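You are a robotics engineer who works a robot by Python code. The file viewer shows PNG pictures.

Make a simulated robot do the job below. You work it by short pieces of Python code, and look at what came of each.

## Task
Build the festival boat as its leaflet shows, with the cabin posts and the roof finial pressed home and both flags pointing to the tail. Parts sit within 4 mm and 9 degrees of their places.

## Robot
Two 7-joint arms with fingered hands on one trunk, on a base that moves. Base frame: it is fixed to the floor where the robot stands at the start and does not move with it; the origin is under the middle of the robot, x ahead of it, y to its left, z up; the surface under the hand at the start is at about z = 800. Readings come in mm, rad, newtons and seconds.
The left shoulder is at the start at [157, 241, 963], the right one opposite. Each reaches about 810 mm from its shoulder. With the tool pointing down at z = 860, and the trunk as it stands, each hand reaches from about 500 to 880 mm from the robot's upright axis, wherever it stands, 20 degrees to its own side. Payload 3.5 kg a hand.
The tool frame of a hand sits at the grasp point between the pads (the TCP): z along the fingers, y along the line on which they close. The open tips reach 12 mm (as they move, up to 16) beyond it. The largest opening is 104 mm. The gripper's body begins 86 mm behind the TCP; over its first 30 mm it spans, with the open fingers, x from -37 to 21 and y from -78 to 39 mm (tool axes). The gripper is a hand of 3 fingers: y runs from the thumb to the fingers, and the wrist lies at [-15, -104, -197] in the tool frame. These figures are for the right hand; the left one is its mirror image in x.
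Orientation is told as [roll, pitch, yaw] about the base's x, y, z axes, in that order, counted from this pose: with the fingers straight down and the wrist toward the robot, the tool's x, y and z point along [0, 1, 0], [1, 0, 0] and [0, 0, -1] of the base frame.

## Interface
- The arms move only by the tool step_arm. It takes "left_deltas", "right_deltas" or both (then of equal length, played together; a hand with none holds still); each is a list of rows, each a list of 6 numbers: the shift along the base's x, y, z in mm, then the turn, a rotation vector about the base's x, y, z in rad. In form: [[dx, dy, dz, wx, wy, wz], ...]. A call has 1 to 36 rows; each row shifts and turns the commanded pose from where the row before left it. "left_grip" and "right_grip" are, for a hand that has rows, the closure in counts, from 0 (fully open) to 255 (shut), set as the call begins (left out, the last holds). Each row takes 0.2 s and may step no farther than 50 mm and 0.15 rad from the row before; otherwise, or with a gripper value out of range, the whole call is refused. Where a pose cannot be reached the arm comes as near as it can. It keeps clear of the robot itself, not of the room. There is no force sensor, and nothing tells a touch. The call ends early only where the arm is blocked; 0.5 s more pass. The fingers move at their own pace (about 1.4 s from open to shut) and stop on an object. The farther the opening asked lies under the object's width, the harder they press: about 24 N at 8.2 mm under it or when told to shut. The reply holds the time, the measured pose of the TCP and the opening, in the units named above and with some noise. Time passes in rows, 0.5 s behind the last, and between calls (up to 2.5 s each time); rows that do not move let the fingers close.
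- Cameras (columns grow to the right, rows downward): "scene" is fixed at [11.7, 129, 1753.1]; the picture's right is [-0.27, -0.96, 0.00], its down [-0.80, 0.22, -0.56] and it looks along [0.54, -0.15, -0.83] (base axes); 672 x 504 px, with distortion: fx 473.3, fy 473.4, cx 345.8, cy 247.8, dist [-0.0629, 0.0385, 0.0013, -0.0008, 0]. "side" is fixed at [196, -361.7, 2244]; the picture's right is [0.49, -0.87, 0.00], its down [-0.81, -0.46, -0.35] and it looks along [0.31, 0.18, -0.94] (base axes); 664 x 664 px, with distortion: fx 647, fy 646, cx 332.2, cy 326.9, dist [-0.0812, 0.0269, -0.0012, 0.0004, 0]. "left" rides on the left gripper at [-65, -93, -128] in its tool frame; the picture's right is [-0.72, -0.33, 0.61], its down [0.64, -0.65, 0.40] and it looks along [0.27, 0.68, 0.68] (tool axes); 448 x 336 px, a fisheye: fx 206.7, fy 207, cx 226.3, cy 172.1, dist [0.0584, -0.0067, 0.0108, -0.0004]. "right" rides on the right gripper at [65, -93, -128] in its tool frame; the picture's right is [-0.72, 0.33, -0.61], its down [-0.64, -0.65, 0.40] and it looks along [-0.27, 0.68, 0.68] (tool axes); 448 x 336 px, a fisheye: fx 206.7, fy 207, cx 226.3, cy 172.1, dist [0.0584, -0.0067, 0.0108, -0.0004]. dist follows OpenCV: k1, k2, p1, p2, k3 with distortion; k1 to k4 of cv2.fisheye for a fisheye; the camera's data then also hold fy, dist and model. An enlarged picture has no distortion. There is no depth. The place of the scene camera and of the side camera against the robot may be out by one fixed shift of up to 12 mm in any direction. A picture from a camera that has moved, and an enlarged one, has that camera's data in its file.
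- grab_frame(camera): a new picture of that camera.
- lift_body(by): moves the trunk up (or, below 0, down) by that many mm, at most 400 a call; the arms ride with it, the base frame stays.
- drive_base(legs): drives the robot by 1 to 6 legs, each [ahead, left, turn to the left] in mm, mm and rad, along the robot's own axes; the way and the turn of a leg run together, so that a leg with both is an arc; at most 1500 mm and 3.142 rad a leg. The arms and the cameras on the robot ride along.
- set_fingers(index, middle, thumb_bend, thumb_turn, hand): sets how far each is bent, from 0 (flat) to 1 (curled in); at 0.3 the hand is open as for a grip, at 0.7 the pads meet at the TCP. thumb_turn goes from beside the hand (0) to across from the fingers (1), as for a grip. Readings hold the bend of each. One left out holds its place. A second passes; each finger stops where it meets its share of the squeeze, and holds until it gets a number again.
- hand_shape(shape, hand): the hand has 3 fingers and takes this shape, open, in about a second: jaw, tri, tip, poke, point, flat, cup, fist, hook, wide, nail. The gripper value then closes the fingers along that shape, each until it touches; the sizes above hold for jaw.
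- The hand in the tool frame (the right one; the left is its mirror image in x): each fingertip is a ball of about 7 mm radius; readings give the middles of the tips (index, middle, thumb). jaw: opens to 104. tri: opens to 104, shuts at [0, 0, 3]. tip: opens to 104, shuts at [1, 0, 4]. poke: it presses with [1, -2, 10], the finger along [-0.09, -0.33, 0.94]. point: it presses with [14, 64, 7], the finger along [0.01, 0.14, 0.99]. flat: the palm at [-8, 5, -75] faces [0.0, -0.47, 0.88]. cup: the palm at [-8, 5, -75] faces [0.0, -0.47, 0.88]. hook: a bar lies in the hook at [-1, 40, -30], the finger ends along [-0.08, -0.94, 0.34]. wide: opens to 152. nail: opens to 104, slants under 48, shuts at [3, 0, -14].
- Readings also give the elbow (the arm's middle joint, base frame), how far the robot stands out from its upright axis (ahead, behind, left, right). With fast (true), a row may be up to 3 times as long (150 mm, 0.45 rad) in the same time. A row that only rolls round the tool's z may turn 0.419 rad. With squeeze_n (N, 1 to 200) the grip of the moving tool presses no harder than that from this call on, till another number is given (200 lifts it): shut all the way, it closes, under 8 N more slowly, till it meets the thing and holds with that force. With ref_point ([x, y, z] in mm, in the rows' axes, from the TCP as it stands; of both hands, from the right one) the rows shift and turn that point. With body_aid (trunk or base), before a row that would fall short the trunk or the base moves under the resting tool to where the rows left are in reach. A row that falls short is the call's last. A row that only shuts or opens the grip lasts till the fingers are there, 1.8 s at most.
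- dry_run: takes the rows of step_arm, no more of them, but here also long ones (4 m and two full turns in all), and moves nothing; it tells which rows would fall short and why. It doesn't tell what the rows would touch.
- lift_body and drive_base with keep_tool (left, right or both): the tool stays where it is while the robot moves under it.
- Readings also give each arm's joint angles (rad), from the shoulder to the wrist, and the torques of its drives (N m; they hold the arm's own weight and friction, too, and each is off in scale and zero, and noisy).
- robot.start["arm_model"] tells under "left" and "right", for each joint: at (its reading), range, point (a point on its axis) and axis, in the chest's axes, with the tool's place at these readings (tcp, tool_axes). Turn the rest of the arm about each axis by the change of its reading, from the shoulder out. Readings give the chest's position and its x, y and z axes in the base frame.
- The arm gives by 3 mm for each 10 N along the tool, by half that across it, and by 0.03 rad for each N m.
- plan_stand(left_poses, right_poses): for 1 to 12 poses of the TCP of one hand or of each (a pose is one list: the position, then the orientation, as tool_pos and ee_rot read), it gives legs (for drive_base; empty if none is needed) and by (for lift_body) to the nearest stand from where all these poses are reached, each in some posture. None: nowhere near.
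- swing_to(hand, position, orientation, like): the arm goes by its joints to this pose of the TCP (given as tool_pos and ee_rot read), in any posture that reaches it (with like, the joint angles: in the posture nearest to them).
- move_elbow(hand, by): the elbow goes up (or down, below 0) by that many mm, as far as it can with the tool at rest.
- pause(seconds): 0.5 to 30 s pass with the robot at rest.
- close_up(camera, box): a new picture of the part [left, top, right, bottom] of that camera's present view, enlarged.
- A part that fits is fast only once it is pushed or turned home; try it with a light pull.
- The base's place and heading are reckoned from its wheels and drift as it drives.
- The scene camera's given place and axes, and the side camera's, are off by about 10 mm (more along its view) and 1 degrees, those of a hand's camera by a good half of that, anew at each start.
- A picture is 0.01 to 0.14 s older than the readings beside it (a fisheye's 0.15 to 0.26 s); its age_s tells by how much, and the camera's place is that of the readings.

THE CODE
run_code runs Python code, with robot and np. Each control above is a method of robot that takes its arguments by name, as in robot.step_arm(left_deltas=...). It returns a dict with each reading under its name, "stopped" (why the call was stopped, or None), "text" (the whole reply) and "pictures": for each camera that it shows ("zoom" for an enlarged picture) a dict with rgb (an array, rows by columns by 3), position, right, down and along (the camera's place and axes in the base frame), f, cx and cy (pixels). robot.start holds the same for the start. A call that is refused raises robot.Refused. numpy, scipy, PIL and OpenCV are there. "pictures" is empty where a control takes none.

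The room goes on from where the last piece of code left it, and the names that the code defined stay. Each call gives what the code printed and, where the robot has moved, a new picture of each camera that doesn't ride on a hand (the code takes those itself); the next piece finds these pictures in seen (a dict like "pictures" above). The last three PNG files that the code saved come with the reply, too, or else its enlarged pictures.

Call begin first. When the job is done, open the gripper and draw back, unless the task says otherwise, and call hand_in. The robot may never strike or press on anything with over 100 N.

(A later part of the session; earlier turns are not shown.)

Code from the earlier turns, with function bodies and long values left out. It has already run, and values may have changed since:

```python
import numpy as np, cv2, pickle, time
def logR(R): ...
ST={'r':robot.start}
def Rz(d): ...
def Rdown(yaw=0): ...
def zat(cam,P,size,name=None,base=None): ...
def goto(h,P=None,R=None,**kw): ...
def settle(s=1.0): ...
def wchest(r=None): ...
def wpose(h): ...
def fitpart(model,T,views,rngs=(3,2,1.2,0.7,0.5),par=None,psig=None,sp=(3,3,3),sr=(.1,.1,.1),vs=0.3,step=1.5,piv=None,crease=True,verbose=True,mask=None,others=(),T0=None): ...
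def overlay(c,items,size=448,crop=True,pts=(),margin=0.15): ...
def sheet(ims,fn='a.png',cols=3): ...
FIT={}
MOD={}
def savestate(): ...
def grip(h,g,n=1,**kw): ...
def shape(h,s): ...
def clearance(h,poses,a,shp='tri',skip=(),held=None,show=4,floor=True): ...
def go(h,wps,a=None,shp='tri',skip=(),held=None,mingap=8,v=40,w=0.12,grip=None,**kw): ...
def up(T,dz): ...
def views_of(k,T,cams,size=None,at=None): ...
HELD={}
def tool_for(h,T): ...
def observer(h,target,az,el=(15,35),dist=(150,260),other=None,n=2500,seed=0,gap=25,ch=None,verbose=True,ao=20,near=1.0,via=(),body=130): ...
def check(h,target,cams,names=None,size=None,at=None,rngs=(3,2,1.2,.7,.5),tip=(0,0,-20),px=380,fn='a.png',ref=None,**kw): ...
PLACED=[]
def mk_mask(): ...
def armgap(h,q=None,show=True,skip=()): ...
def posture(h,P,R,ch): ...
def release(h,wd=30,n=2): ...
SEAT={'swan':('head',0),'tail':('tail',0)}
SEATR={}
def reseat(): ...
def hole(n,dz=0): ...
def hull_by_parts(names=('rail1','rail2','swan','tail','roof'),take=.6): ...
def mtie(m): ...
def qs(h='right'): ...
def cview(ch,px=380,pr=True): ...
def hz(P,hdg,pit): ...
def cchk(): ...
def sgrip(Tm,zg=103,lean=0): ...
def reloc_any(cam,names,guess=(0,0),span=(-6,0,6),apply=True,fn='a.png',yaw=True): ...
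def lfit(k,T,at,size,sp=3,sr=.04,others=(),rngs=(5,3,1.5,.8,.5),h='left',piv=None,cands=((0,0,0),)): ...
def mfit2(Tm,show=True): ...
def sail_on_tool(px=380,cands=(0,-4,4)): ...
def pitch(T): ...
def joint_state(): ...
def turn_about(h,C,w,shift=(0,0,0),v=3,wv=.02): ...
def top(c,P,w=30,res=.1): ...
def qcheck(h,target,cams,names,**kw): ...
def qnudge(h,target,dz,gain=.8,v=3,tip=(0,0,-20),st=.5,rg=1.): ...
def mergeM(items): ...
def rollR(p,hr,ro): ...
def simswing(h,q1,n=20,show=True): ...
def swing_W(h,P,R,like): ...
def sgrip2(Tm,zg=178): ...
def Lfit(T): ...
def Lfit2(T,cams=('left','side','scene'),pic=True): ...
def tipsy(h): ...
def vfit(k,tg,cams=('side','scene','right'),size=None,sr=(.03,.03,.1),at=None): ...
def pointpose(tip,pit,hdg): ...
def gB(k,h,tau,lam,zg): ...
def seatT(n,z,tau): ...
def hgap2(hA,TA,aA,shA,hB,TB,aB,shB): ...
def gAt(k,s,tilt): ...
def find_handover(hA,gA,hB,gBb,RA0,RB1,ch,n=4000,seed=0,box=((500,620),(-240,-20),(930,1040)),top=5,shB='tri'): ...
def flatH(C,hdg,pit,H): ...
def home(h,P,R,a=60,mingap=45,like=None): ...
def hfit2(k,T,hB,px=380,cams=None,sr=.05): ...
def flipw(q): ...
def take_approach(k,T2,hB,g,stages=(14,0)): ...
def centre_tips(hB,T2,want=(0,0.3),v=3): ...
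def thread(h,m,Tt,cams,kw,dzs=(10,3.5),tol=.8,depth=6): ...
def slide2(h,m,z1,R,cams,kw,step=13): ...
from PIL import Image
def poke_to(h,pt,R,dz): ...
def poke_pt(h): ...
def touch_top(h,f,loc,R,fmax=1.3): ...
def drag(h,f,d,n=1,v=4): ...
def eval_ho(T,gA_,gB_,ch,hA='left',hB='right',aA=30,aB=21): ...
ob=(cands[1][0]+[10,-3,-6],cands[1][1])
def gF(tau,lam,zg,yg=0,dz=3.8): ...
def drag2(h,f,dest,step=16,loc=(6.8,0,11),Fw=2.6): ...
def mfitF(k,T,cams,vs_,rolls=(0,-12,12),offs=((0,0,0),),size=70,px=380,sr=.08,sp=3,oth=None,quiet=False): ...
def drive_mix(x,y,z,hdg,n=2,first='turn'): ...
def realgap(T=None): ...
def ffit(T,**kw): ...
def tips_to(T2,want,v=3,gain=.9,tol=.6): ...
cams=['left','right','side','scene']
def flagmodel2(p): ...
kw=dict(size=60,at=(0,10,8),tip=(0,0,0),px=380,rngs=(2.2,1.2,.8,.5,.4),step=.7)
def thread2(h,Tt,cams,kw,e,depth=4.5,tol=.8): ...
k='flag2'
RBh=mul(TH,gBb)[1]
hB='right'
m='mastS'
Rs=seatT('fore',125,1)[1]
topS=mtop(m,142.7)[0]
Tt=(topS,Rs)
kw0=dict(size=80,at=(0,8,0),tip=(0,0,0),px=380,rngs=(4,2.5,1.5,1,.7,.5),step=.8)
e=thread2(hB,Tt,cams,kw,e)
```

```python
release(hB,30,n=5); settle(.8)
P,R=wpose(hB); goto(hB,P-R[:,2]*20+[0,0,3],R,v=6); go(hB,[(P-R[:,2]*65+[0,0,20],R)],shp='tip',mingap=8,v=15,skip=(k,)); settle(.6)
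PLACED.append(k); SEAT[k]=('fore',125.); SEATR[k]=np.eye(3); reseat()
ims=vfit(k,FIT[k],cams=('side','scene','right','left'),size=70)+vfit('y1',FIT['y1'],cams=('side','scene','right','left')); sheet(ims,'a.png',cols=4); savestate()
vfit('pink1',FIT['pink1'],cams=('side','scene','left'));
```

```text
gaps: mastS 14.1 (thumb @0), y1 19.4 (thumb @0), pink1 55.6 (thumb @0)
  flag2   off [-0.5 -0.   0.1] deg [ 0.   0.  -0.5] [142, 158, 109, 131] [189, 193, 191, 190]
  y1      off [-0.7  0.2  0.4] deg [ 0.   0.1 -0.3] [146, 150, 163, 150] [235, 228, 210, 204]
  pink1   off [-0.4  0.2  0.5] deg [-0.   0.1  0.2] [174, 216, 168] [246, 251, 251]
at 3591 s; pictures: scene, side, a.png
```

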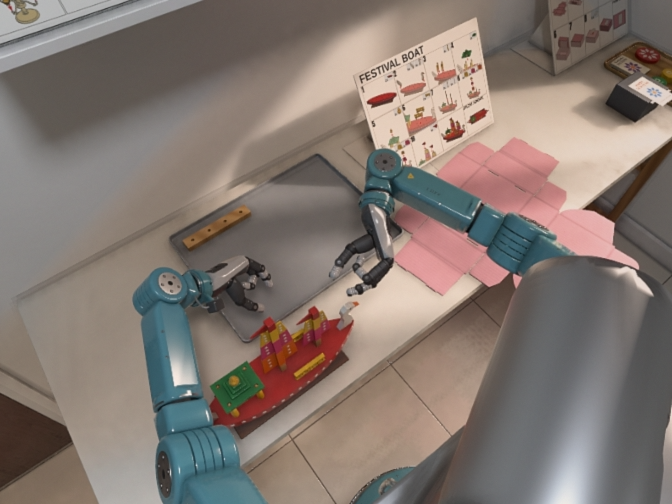

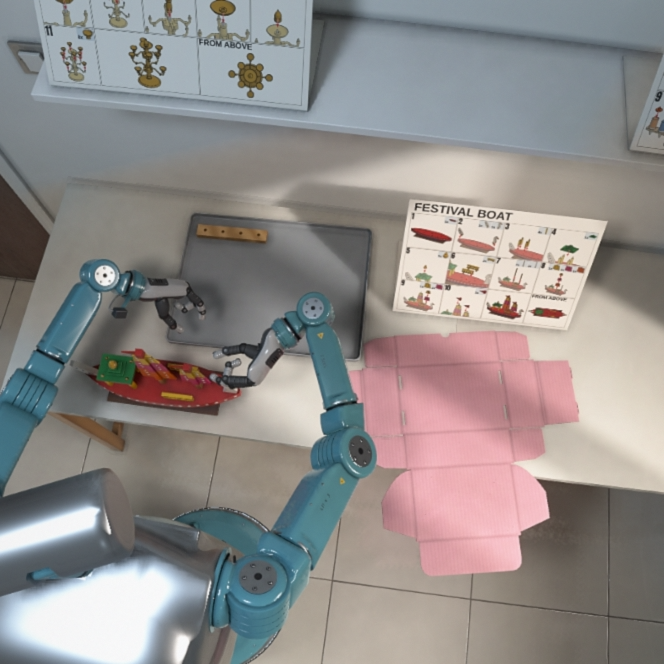

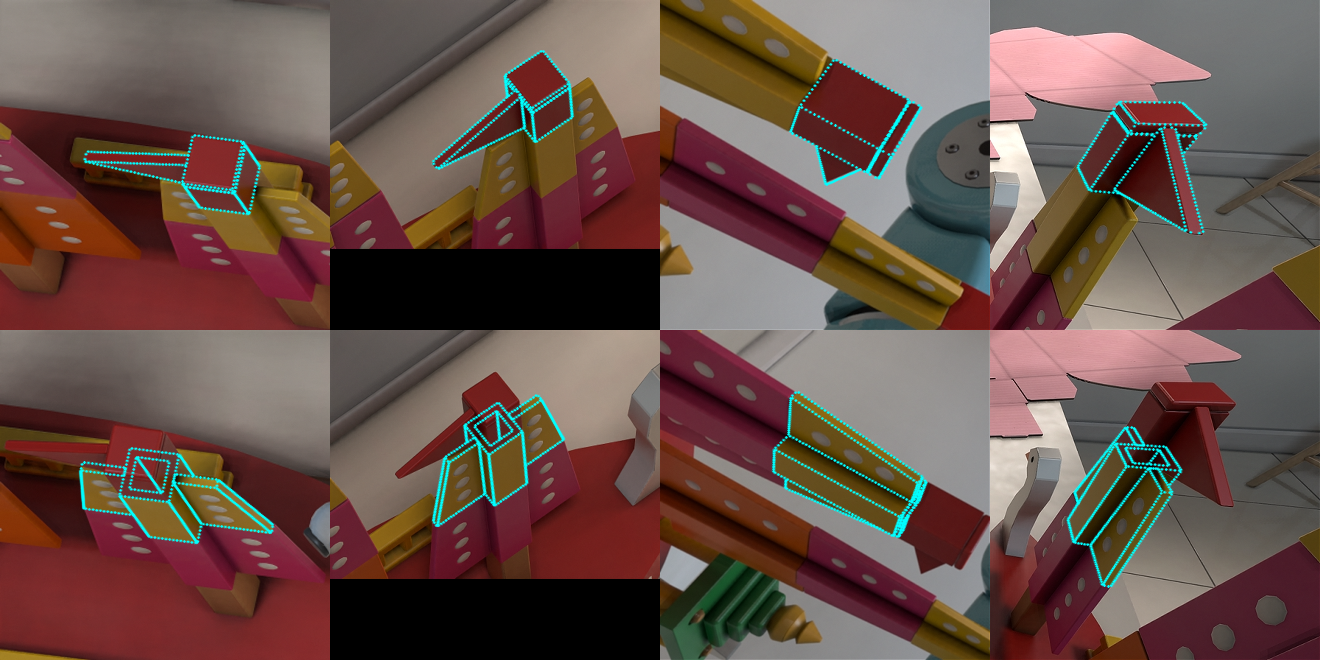

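```python
P,R=wpose(hB); wp=[(P+[30,-60,35],Rz(-15)@R),([480,-330,1080],RBh)]; go(hB,wp,shp='tip',mingap=20,v=35); settle(.5); qs(hB)
go('left',[([560,30,960],Rdown(-50)),([560,170,1060],Rdown(-30))],shp='tip',mingap=30,v=30); settle(.8); qs('left')
reseat(); hull_by_parts(); reseat(); TGT={n:FIT[n] for n in PLACED}; print(PLACED, {n:SEAT.get(n) for n in PLACED})
allims=[]
for n in PLACED:
    try:
        ims=vfit(n,TGT[n],cams=('side','scene'),sr=(.03,.03,.1)); allims+=ims
    except Exception as ex: print(n,ex)
    FIT[n]=TGT[n]
zs=zat('scene',hole('main',70),420); zd=zat('side',hole('main',70),420)
Image.fromarray(zs['rgb']).save('a.png'); Image.fromarray(zd['rgb']).save('b.png')
```

```text
gaps: flag2 56.0 (thumb @0), y1 60.8 (thumb @0), mastS 61.9 (thumb @0)
 q [ 0.78  1.03 -0.44  1.68 -1.31  1.23 -0.82] elb [ 126. -546. 1105.] tcp [ 480.7 -329.5 1080.6] chest [ -20.  -75. 1222.] [-317.0, 437.0] [649.0, 240.0, 349.0, 566.0]
 gaps: flag1 54.3 (cam @2), y2 55.9 (cam @0), mastL 58.8 (cam @1)
 q [ 1.25  0.56 -0.61  1.34  1.03 -1.47 -0.09] elb [ 245.  336. 1129.] tcp [ 564.1  168.8 1062.5] chest [ -21.  -75. 1223.] [-317.0, 437.0] [675.0, 240.0, 462.0, 566.0]
   rail1 [0.28 0.16 0.02] 88/224
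   rail2 [-0.05 -0.57  0.22] 435/666
   swan [-0.03 -0.13  0.02] 242/331
   tail [-0.33 -0.18 -0.1 ] 211/283
   roof [ 0.91 -0.05  0.5 ] 746/1153
 hull by parts [ 0.12 -0.24] -0.02 deg rms 0.51
['swan', 'tail', 'post0', 'post1', 'post2', 'post3', 'roof', 'finial', 'rail1', 'rail2', 'mastS', 'mastL', 'orange', 'pink2', 'y2', 'pink1', 'y1', 'flag1', 'flag2'] {'swan': ('head', 0), 'tail': ('tail', 0), 'post0': ('p3', 0), 'post1': ('p4', 0), 'post2': ('p1', 0), 'post3': ('p2', 0), 'roof': ('roof', 52.2), 'finial': ('fin', 80.30000000000001), 'rail1': ('railF', 0), 'rail2': ('railN', 0), 'mastS': ('fore', 0), 'mastL': ('main', 0), 'orange': ('main', 35.0), 'pink2': ('main', 95.0), 'y2': ('main', 145.0), 'pink1': ('fore', 35.0), 'y1': ('fore', 85.0), 'flag1': ('main', 185.0), 'flag2': ('fore', 125.0)}
  swan    off [-0.1 -0.1  0.1] deg [ 0.2  0.2 -0.3] [116, 142] [148, 189]
  tail    off [-0.6 -0.6 -0. ] deg [-0.3 -0.1 -1.7] [96, 133] [135, 147]
  post0   off [-0.4 -0.3  0.2] deg [-0.  0.  0.] [24, 26] [46, 39]
  post1   off [-0.4 -0.4 -0. ] deg [-0.   0.  -1.4] [59, 31] [78, 68]
  post2   off [-0.3 -0.2 -0. ] deg [ 0.1 -0.   0.1] [23, 25] [38, 38]
  post3   off [-0.5 -0.2  0. ] deg [ 0.1  0.  -0. ] [43, 36] [58, 68]
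  roof    off [ 0.6 -0.4  1.5] deg [0.  0.3 0. ] [349, 425] [582, 545]
  finial  off [ 1.  -0.1  1. ] deg [-0.2 -0.2 -0.6] [29, 44] [50, 51]
  rail1   off [0.3 0.2 0.4] deg [ 0.5 -0.5 -0.2] [48, 47] [139, 108]
  rail2   off [-0.3 -0.5  0.9] deg [ 0.6 -0.   0.3] [211, 251] [329, 337]
  mastS   off [-0.2 -0.3  0. ] deg [-0.  -0.  -5.7] [34, 26] [48, 52]
  mastL   off [-0.2 -0.4 -0. ] deg [-0.1 -0.3 -3.7] [42, 22] [49, 54]
  orange  off [-0.2 -0.1  0.1] deg [0.  0.1 0.6] [266, 245] [315, 329]
  pink2   off [-0.3 -0.5  0.5] deg [-0.1  0.2  0.6] [211, 177] [276, 278]
  y2      off [ 0.2 -0.2  0.2] deg [0.1 0.1 1.3] [179, 177] [239, 248]
  pink1   off [-0.4  0.2  0.3] deg [ 0.   0.4 -0.1] [170, 212] [274, 282]
  y1      off [-0.8  0.2  0.6] deg [-0.1  0.5 -0.8] [153, 176] [235, 228]
  flag1   off [ 0.4 -0.  -0.1] deg [-0.1  0.   1.2] [157, 155] [188, 192]
  flag2   off [-0.5 -0.1  0. ] deg [-0.2  0.1 -0.6] [148, 153] [189, 193]
at 3599 s; pictures: scene, side, a.png, b.png
```

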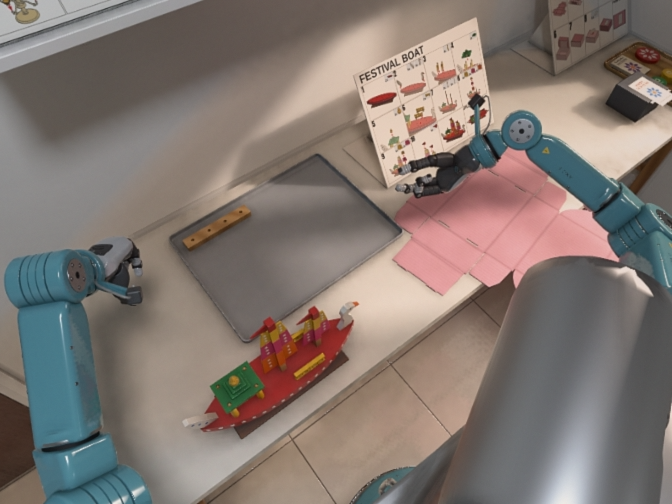

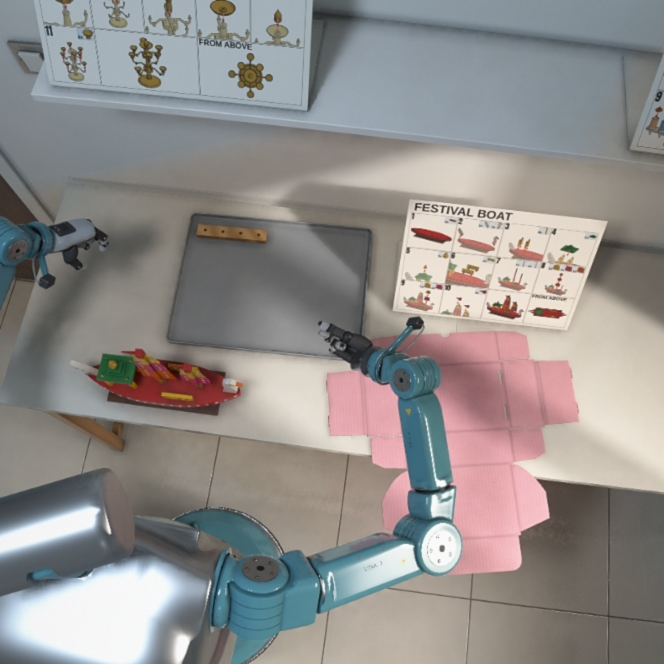

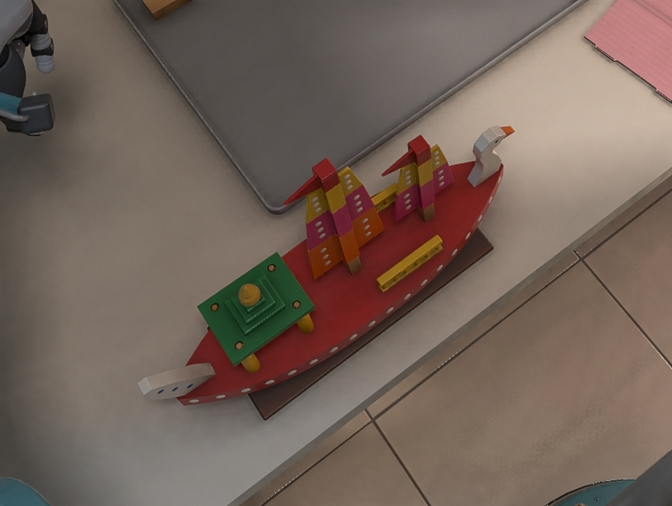

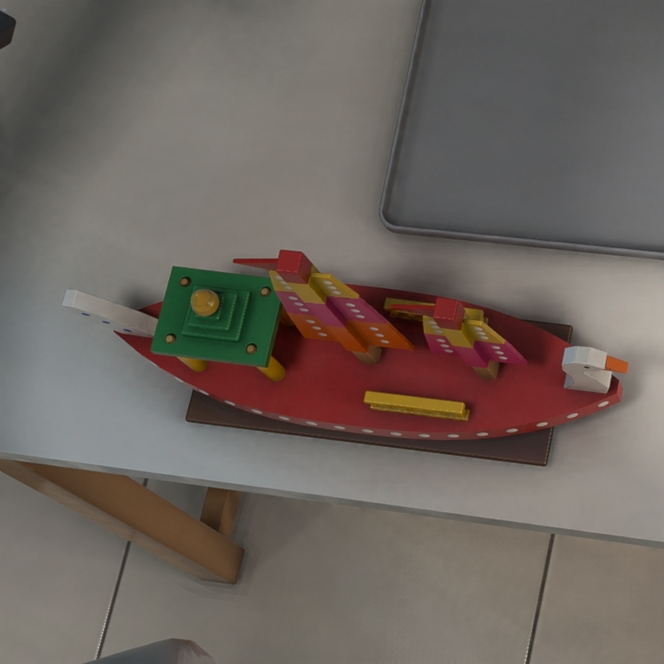

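```python
print({n:np.degrees(logR(SEATR[n])).round(1).tolist() for n in SEATR})
tg=hole('roof',45); ob2=None
for az,el in (((15,75),(2,16)),((15,85),(2,25))):
    ob2=observer('left',tg,az,el=el,dist=(170,300),n=7000,gap=40,near=.4)
    if ob2: break
p=posture('left',*ob2,wchest()); armgap('left',p[0])
go('left',[ob2],shp='tip',mingap=30,v=30); settle(.8); qs('left'); armgap('left')
z1=zat('left',hole('roof',55),135); z2=zat('left',hole('fin',88),50); z3=zat('left',hole('roof',8),110)
for z_,fn in ((z1,'a.png'),(z2,'b.png'),(z3,'c.png')):
    if z_: Image.fromarray(z_['rgb']).resize((760,int(760*z_['rgb'].shape[0]/z_['rgb'].shape[1])),Image.BICUBIC).save(fn)
```

```text
{'rail1': [0.0, 0.0, 180.0], 'rail2': [0.0, 0.0, 180.0], 'mastL': [0.0, 0.0, 180.0], 'mastS': [0.0, 0.0, 180.0], 'orange': [0.0, 0.0, 180.0], 'pink2': [0.0, 0.0, 180.0], 'y2': [0.0, 0.0, 180.0], 'pink1': [0.0, 0.0, 180.0], 'y1': [0.0, 0.0, 180.0], 'flag1': [0.0, 0.0, 0.0], 'flag2': [0.0, 0.0, 0.0]}
 observer [515.48 124.73 970.56] az,el [74.22 10.76] d 174 margin 0.56 rot 1.56
 arm left tail 126, floor 162, roof 175
 gaps: tail 55.5 (cam @14), finial 97.0 (index @14), hull 97.7 (cam @14)
 q [ 0.77  0.44 -0.16  0.97  2.01 -1.5  -2.21] elb [ 184.  313. 1019.] tcp [515.6 127.1 966.7] chest [ -21.  -75. 1223.] [-317.0, 437.0] [604.0, 240.0, 455.0, 566.0]
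 arm left tail 103, roof 152, hull 154
at 3603 s; pictures: scene, side, a.png, b.png, c.png
```

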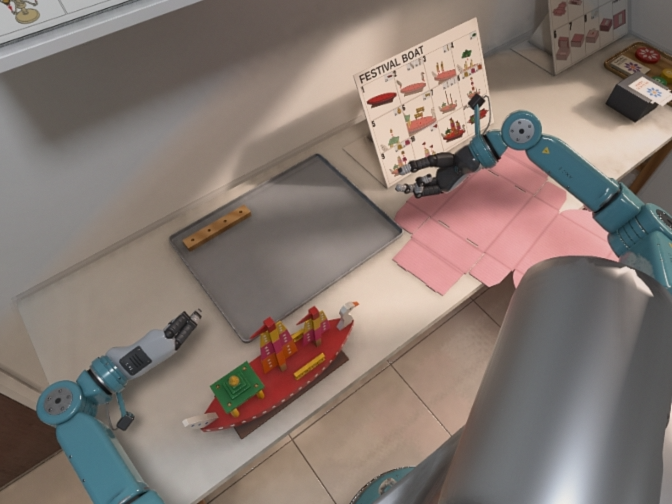

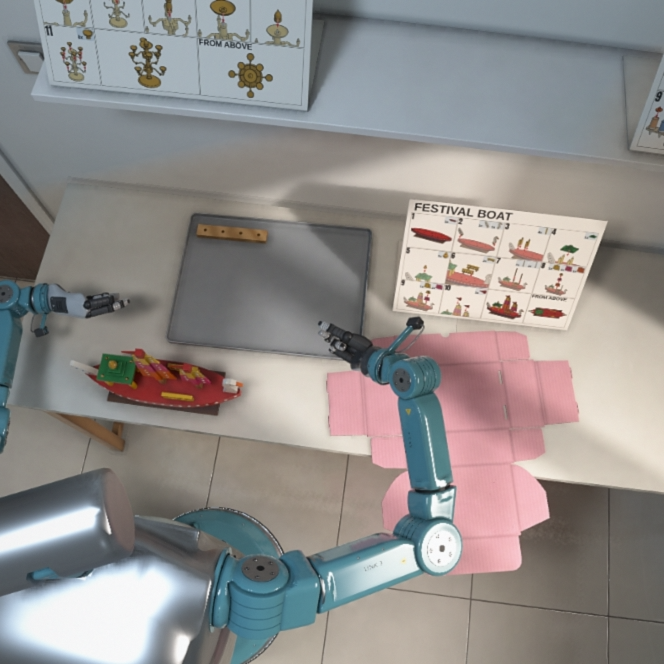

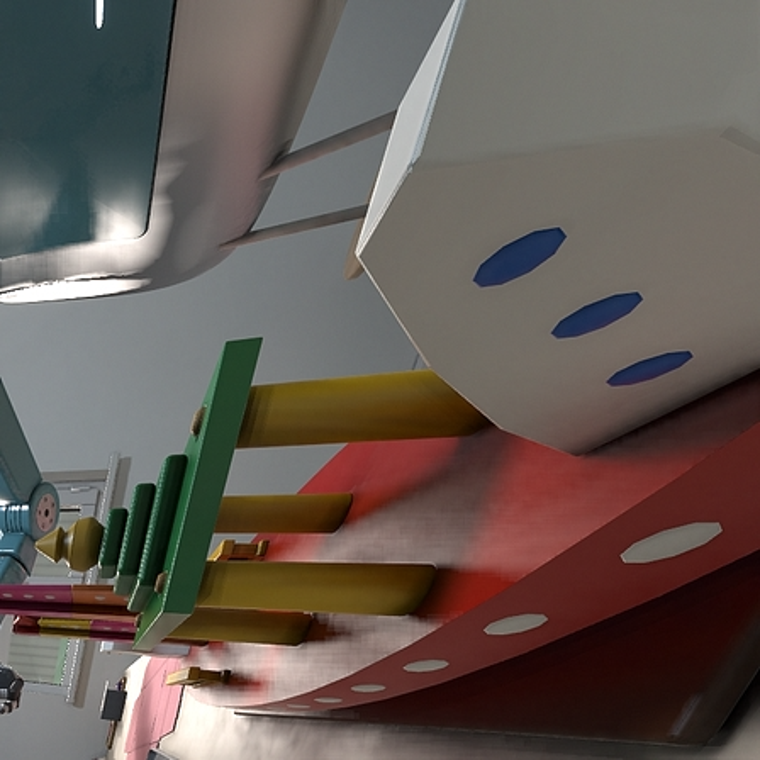

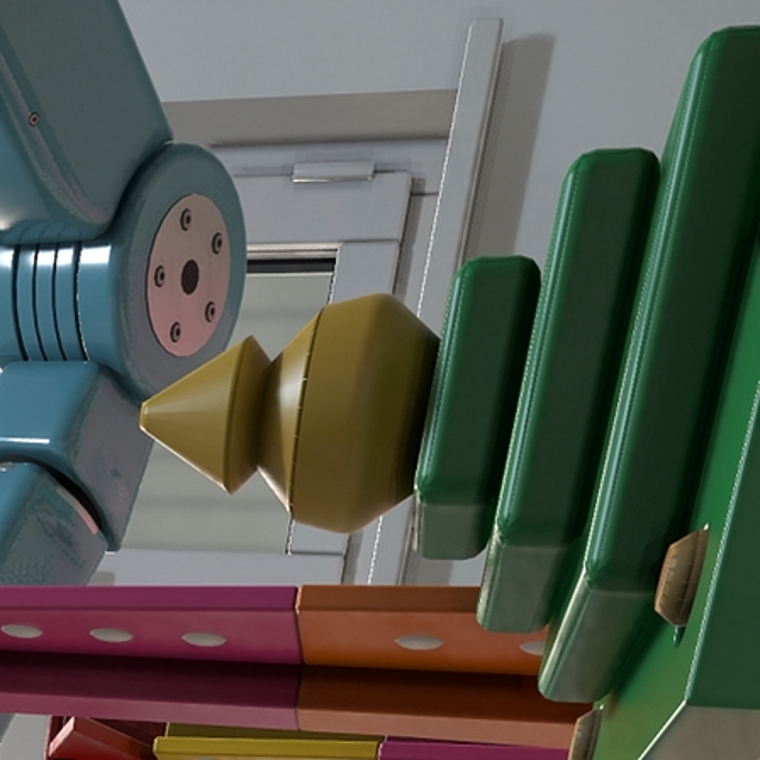

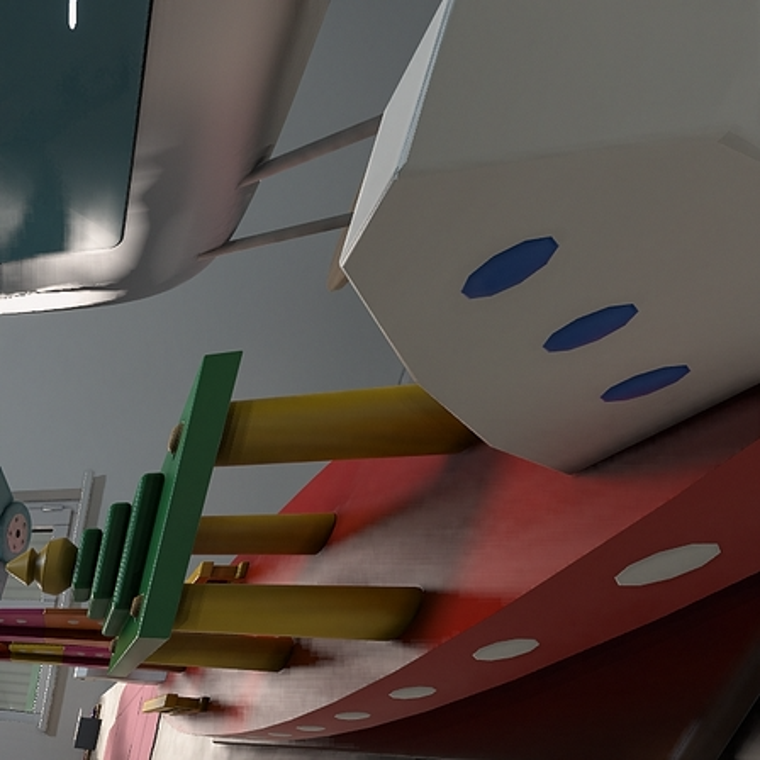

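```python
go('left',[([560,150,1040],Rdown(-40)),([560,20,960],Rdown(-55)),(ob[0]+[12,0,0],ob[1])],shp='tip',mingap=35,v=30); settle(.8); qs('left'); armgap('left')
ims=[]
for m_ in ('mastS','mastL'):
    vs=views_of(m_,TGT[m_],['side','scene','left'],55,(0,0,16)); oth_=[(MOD[o],FIT[o]) for o in PLACED if o!=m_]; res=[]
    for y0 in (-8,-4,0,4,8):
        T0=(TGT[m_][0],Rz(y0)@TGT[m_][1]); T2,i=fitpart(MOD[m_],T0,vs,rngs=(1.5,.9,.5,.35),sp=(1,1,.3),sr=(.01,.01,.15),mask=mk_mask(),verbose=False,vs=[.3 if v['cam'] in('side','scene') else 1. for v in vs],others=oth_,step=.5)
        res.append((sum(i['inl']),T2,i)); print(m_,y0,(T2[0]-TGT[m_][0]).round(1),np.degrees(logR(T2[1]@TGT[m_][1].T)).round(1),i['inl'],i['nvis'])
    n_,T2,i=max(res,key=lambda r:r[0])
    for v,s in zip(vs,i['sh']):
        im=overlay(v,[(MOD[m_],(T2[0]+s,T2[1]))],380,crop=False); ims.append(im)
sheet(ims,'a.png',cols=3)
```

```text
gaps: tail 56.2 (cam @0), flag1 59.3 (cam @20), y2 64.9 (cam @24)
 q [ 1.11  0.16 -0.61  0.73  1.41 -1.3  -0.51] elb [ 259.  219. 1078.] tcp [522.3 -20.1 909.7] chest [ -21.  -75. 1224.] [-317.0, 437.0] [660.0, 240.0, 342.0, 565.0]
 arm left flag1 71, finial 85, y2 92
mastS -8 [-0.1 -0.2  0. ] [-0. -0. -6.] [103, 83, 98] [139, 157, 171]
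mastS -4 [-0.1 -0.3  0. ] [-0.  -0.  -2.8] [63, 114, 149] [136, 156, 155]
mastS 0 [-0.1 -0.3  0. ] [-0.  -0.  -2.8] [62, 114, 149] [136, 156, 155]
mastS 4 [-0.1 -0.3  0. ] [-0.  -0.  -2.8] [63, 113, 148] [136, 156, 155]
mastS 8 [ 0.  -0.1  0. ] [-0.2 -0.1  5.1] [73, 116, 70] [136, 158, 152]
mastL -8 [-0.5 -0.4  0. ] [-0.1 -0.1 -3.8] [132, 104, 83] [144, 163, 130]
mastL -4 [-0.5 -0.4  0. ] [-0.1 -0.1 -3.8] [132, 104, 83] [144, 163, 130]
mastL 0 [ 0.1  0.  -0. ] [-0.1 -0.1  2.9] [97, 117, 145] [135, 156, 179]
mastL 4 [ 0.1  0.  -0. ] [-0.1 -0.1  3.1] [97, 115, 144] [135, 156, 181]
mastL 8 [ 0.1  0.  -0. ] [-0.1 -0.1  3.2] [96, 112, 145] [135, 156, 182]
at 3610 s; pictures: scene, side, a.png
```

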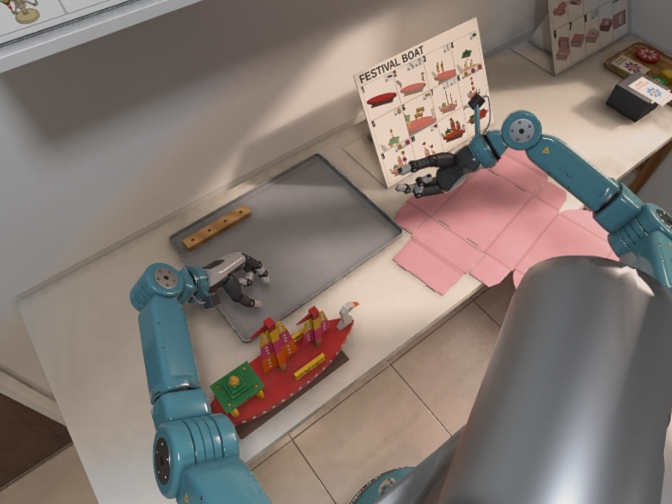

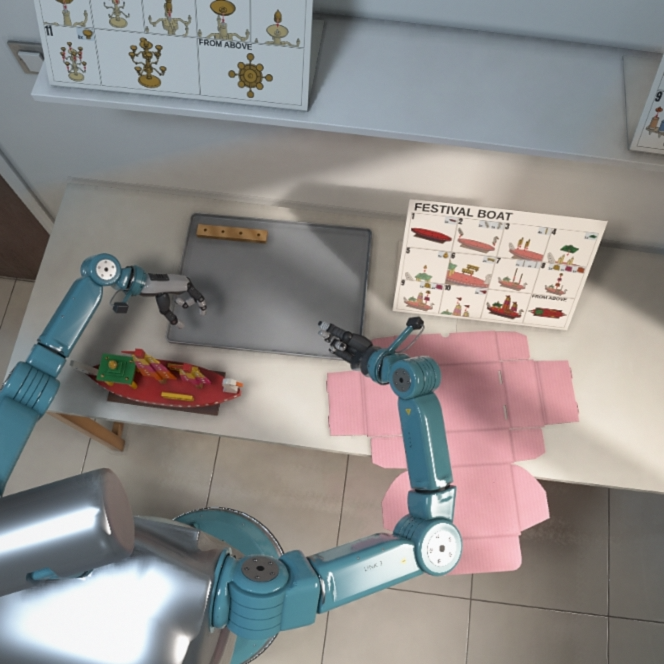

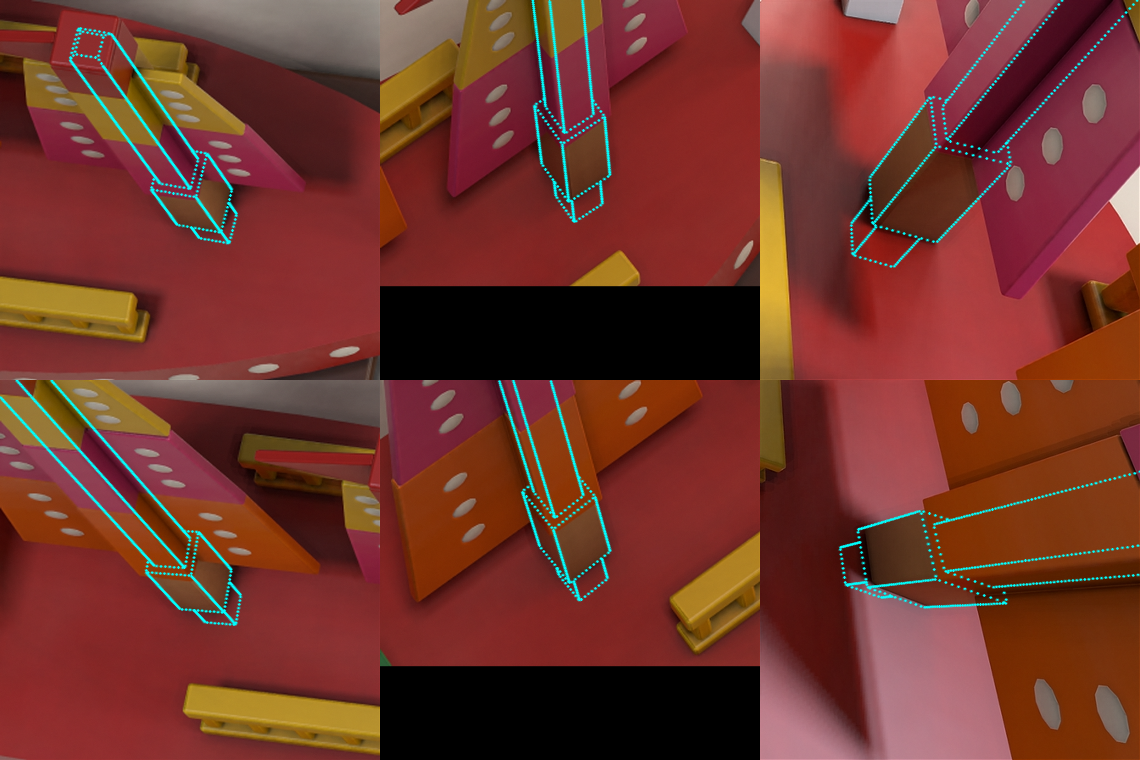

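```python
go('left',[([565,30,965],Rdown(-50)),([550,230,1080],Rdown(-25))],shp='tip',mingap=30,v=30); settle(.5)
shape('left','jaw'); shape('right','jaw'); grip('left',0,n=3); grip('right',0,n=3); settle(2)
print(ST['r']['left_gripper_width'],ST['r']['right_gripper_width'])
for h_ in ('left','right'): qs(h_); armgap(h_); clearance(h_,[wpose(h_)],59,'jaw',show=2)
for n in ('flag1','flag2','y1','y2','pink1','pink2','orange','swan','tail','rail1','rail2','roof','finial'):
    vfit(n,TGT[n],cams=('side','scene')); FIT[n]=TGT[n]
Image.fromarray(zat('scene',hole('main',80),400)['rgb']).save('a.png')
Image.fromarray(robot.close_up(camera='scene',box=[432,108,500,150])['pictures']['zoom']['rgb']).save('b.png')
```

```text
gaps: flag1 62.2 (cam @3), y2 66.5 (cam @0), mastL 67.4 (cam @2)
104.0 98.4
 q [ 1.27  0.72 -0.61  1.39  1.11 -1.48 -0.07] elb [ 224.  372. 1142.] tcp [ 549.7  230.7 1081.9] chest [ -21.  -76. 1222.] [-317.0, 437.0] [691.0, 240.0, 500.0, 566.0]
 arm left shelf 188, tail 254, flag1 266
 gaps: floor 271.0 (thumb @0), shelf inf (index @0)
 q [ 0.78  1.03 -0.44  1.68 -1.31  1.24 -0.81] elb [ 123. -549. 1107.] tcp [ 480.4 -329.8 1080.4] chest [ -21.  -76. 1222.] [-317.0, 437.0] [691.0, 240.0, 500.0, 566.0]
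 arm right shelf 288, floor 298, leaflet 355
 gaps: floor 206.8 (middle @0)
  flag1   off [ 0.4 -0.  -0.1] deg [-0.1  0.   1.2] [157, 156] [188, 192]
  flag2   off [-0.5 -0.1  0. ] deg [-0.2  0.1 -0.7] [152, 153] [189, 193]
  y1      off [-0.8  0.2  0.6] deg [-0.   0.5 -0.8] [155, 175] [235, 228]
  y2      off [ 0.2 -0.2  0.2] deg [0.1 0.1 1.3] [184, 175] [239, 248]
  pink1   off [-0.4  0.1  0.3] deg [ 0.1  0.4 -0.1] [167, 215] [274, 282]
  pink2   off [-0.3 -0.5  0.6] deg [-0.1  0.2  0.6] [206, 179] [277, 278]
  orange  off [-0.3 -0.1  0.1] deg [-0.   0.1  0.6] [265, 250] [315, 328]
  swan    off [-0.1 -0.1  0. ] deg [ 0.2  0.2 -0.3] [113, 143] [147, 189]
  tail    off [-0.6 -0.6 -0. ] deg [-0.4 -0.1 -1.7] [101, 134] [135, 147]
  rail1   off [0.3 0.1 0.5] deg [ 0.3 -0.5 -0.3] [50, 52] [141, 114]
  rail2   off [-0.3 -0.5  0.9] deg [ 0.6 -0.   0.3] [204, 248] [329, 337]
  roof    off [ 0.6 -0.4  1.5] deg [0.  0.3 0. ] [347, 426] [582, 545]
  finial  off [ 1.  -0.1  1. ] deg [-0.2 -0.2 -0.8] [29, 44] [50, 51]
at 3619 s; pictures: scene, side, a.png, b.png
```

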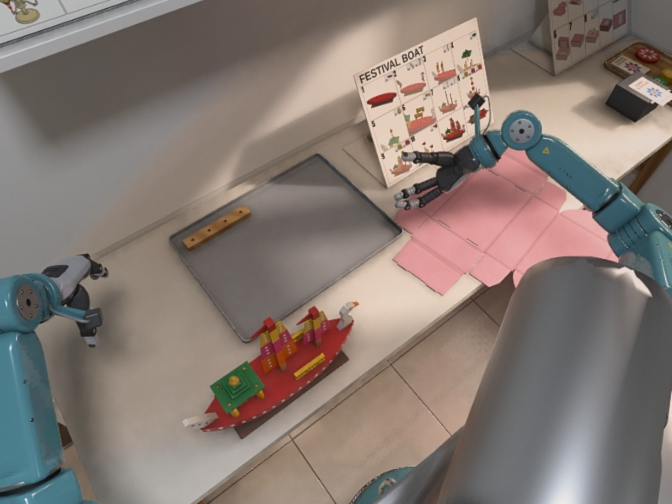

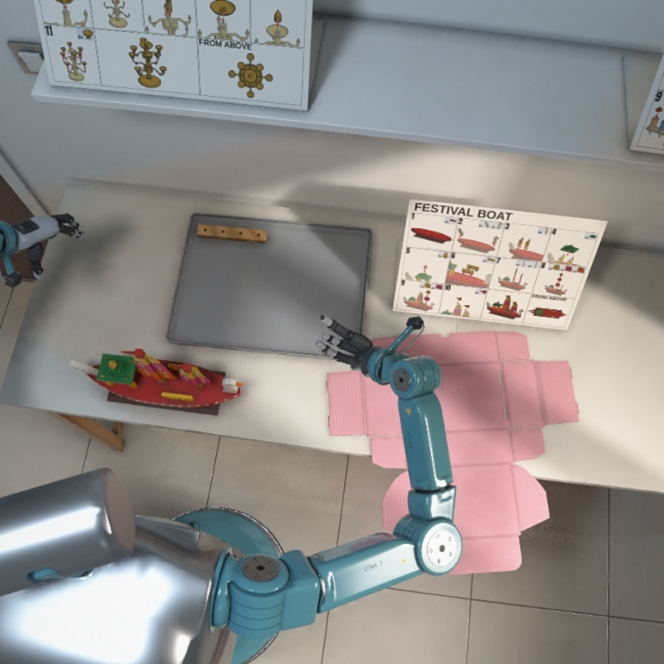

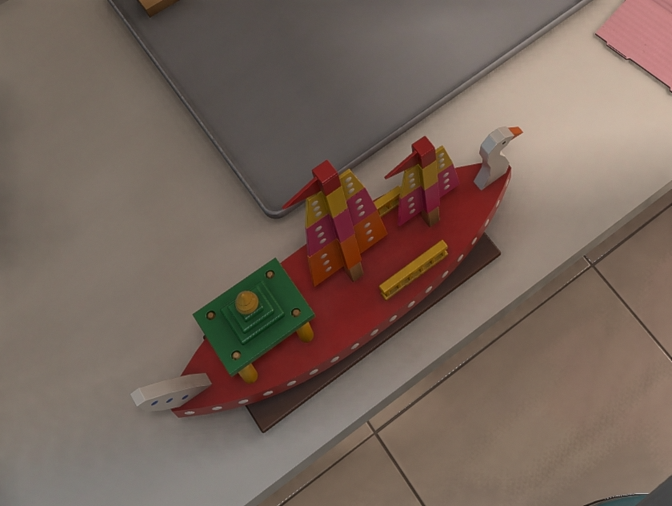

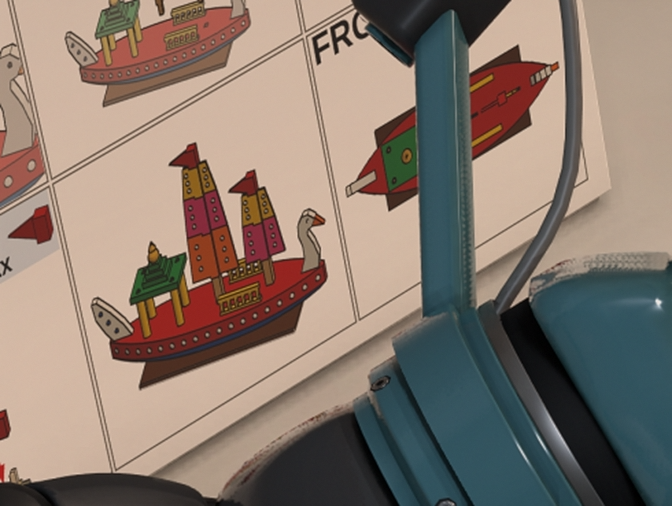

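Request:
hand_in()

```text
Handed in.
```

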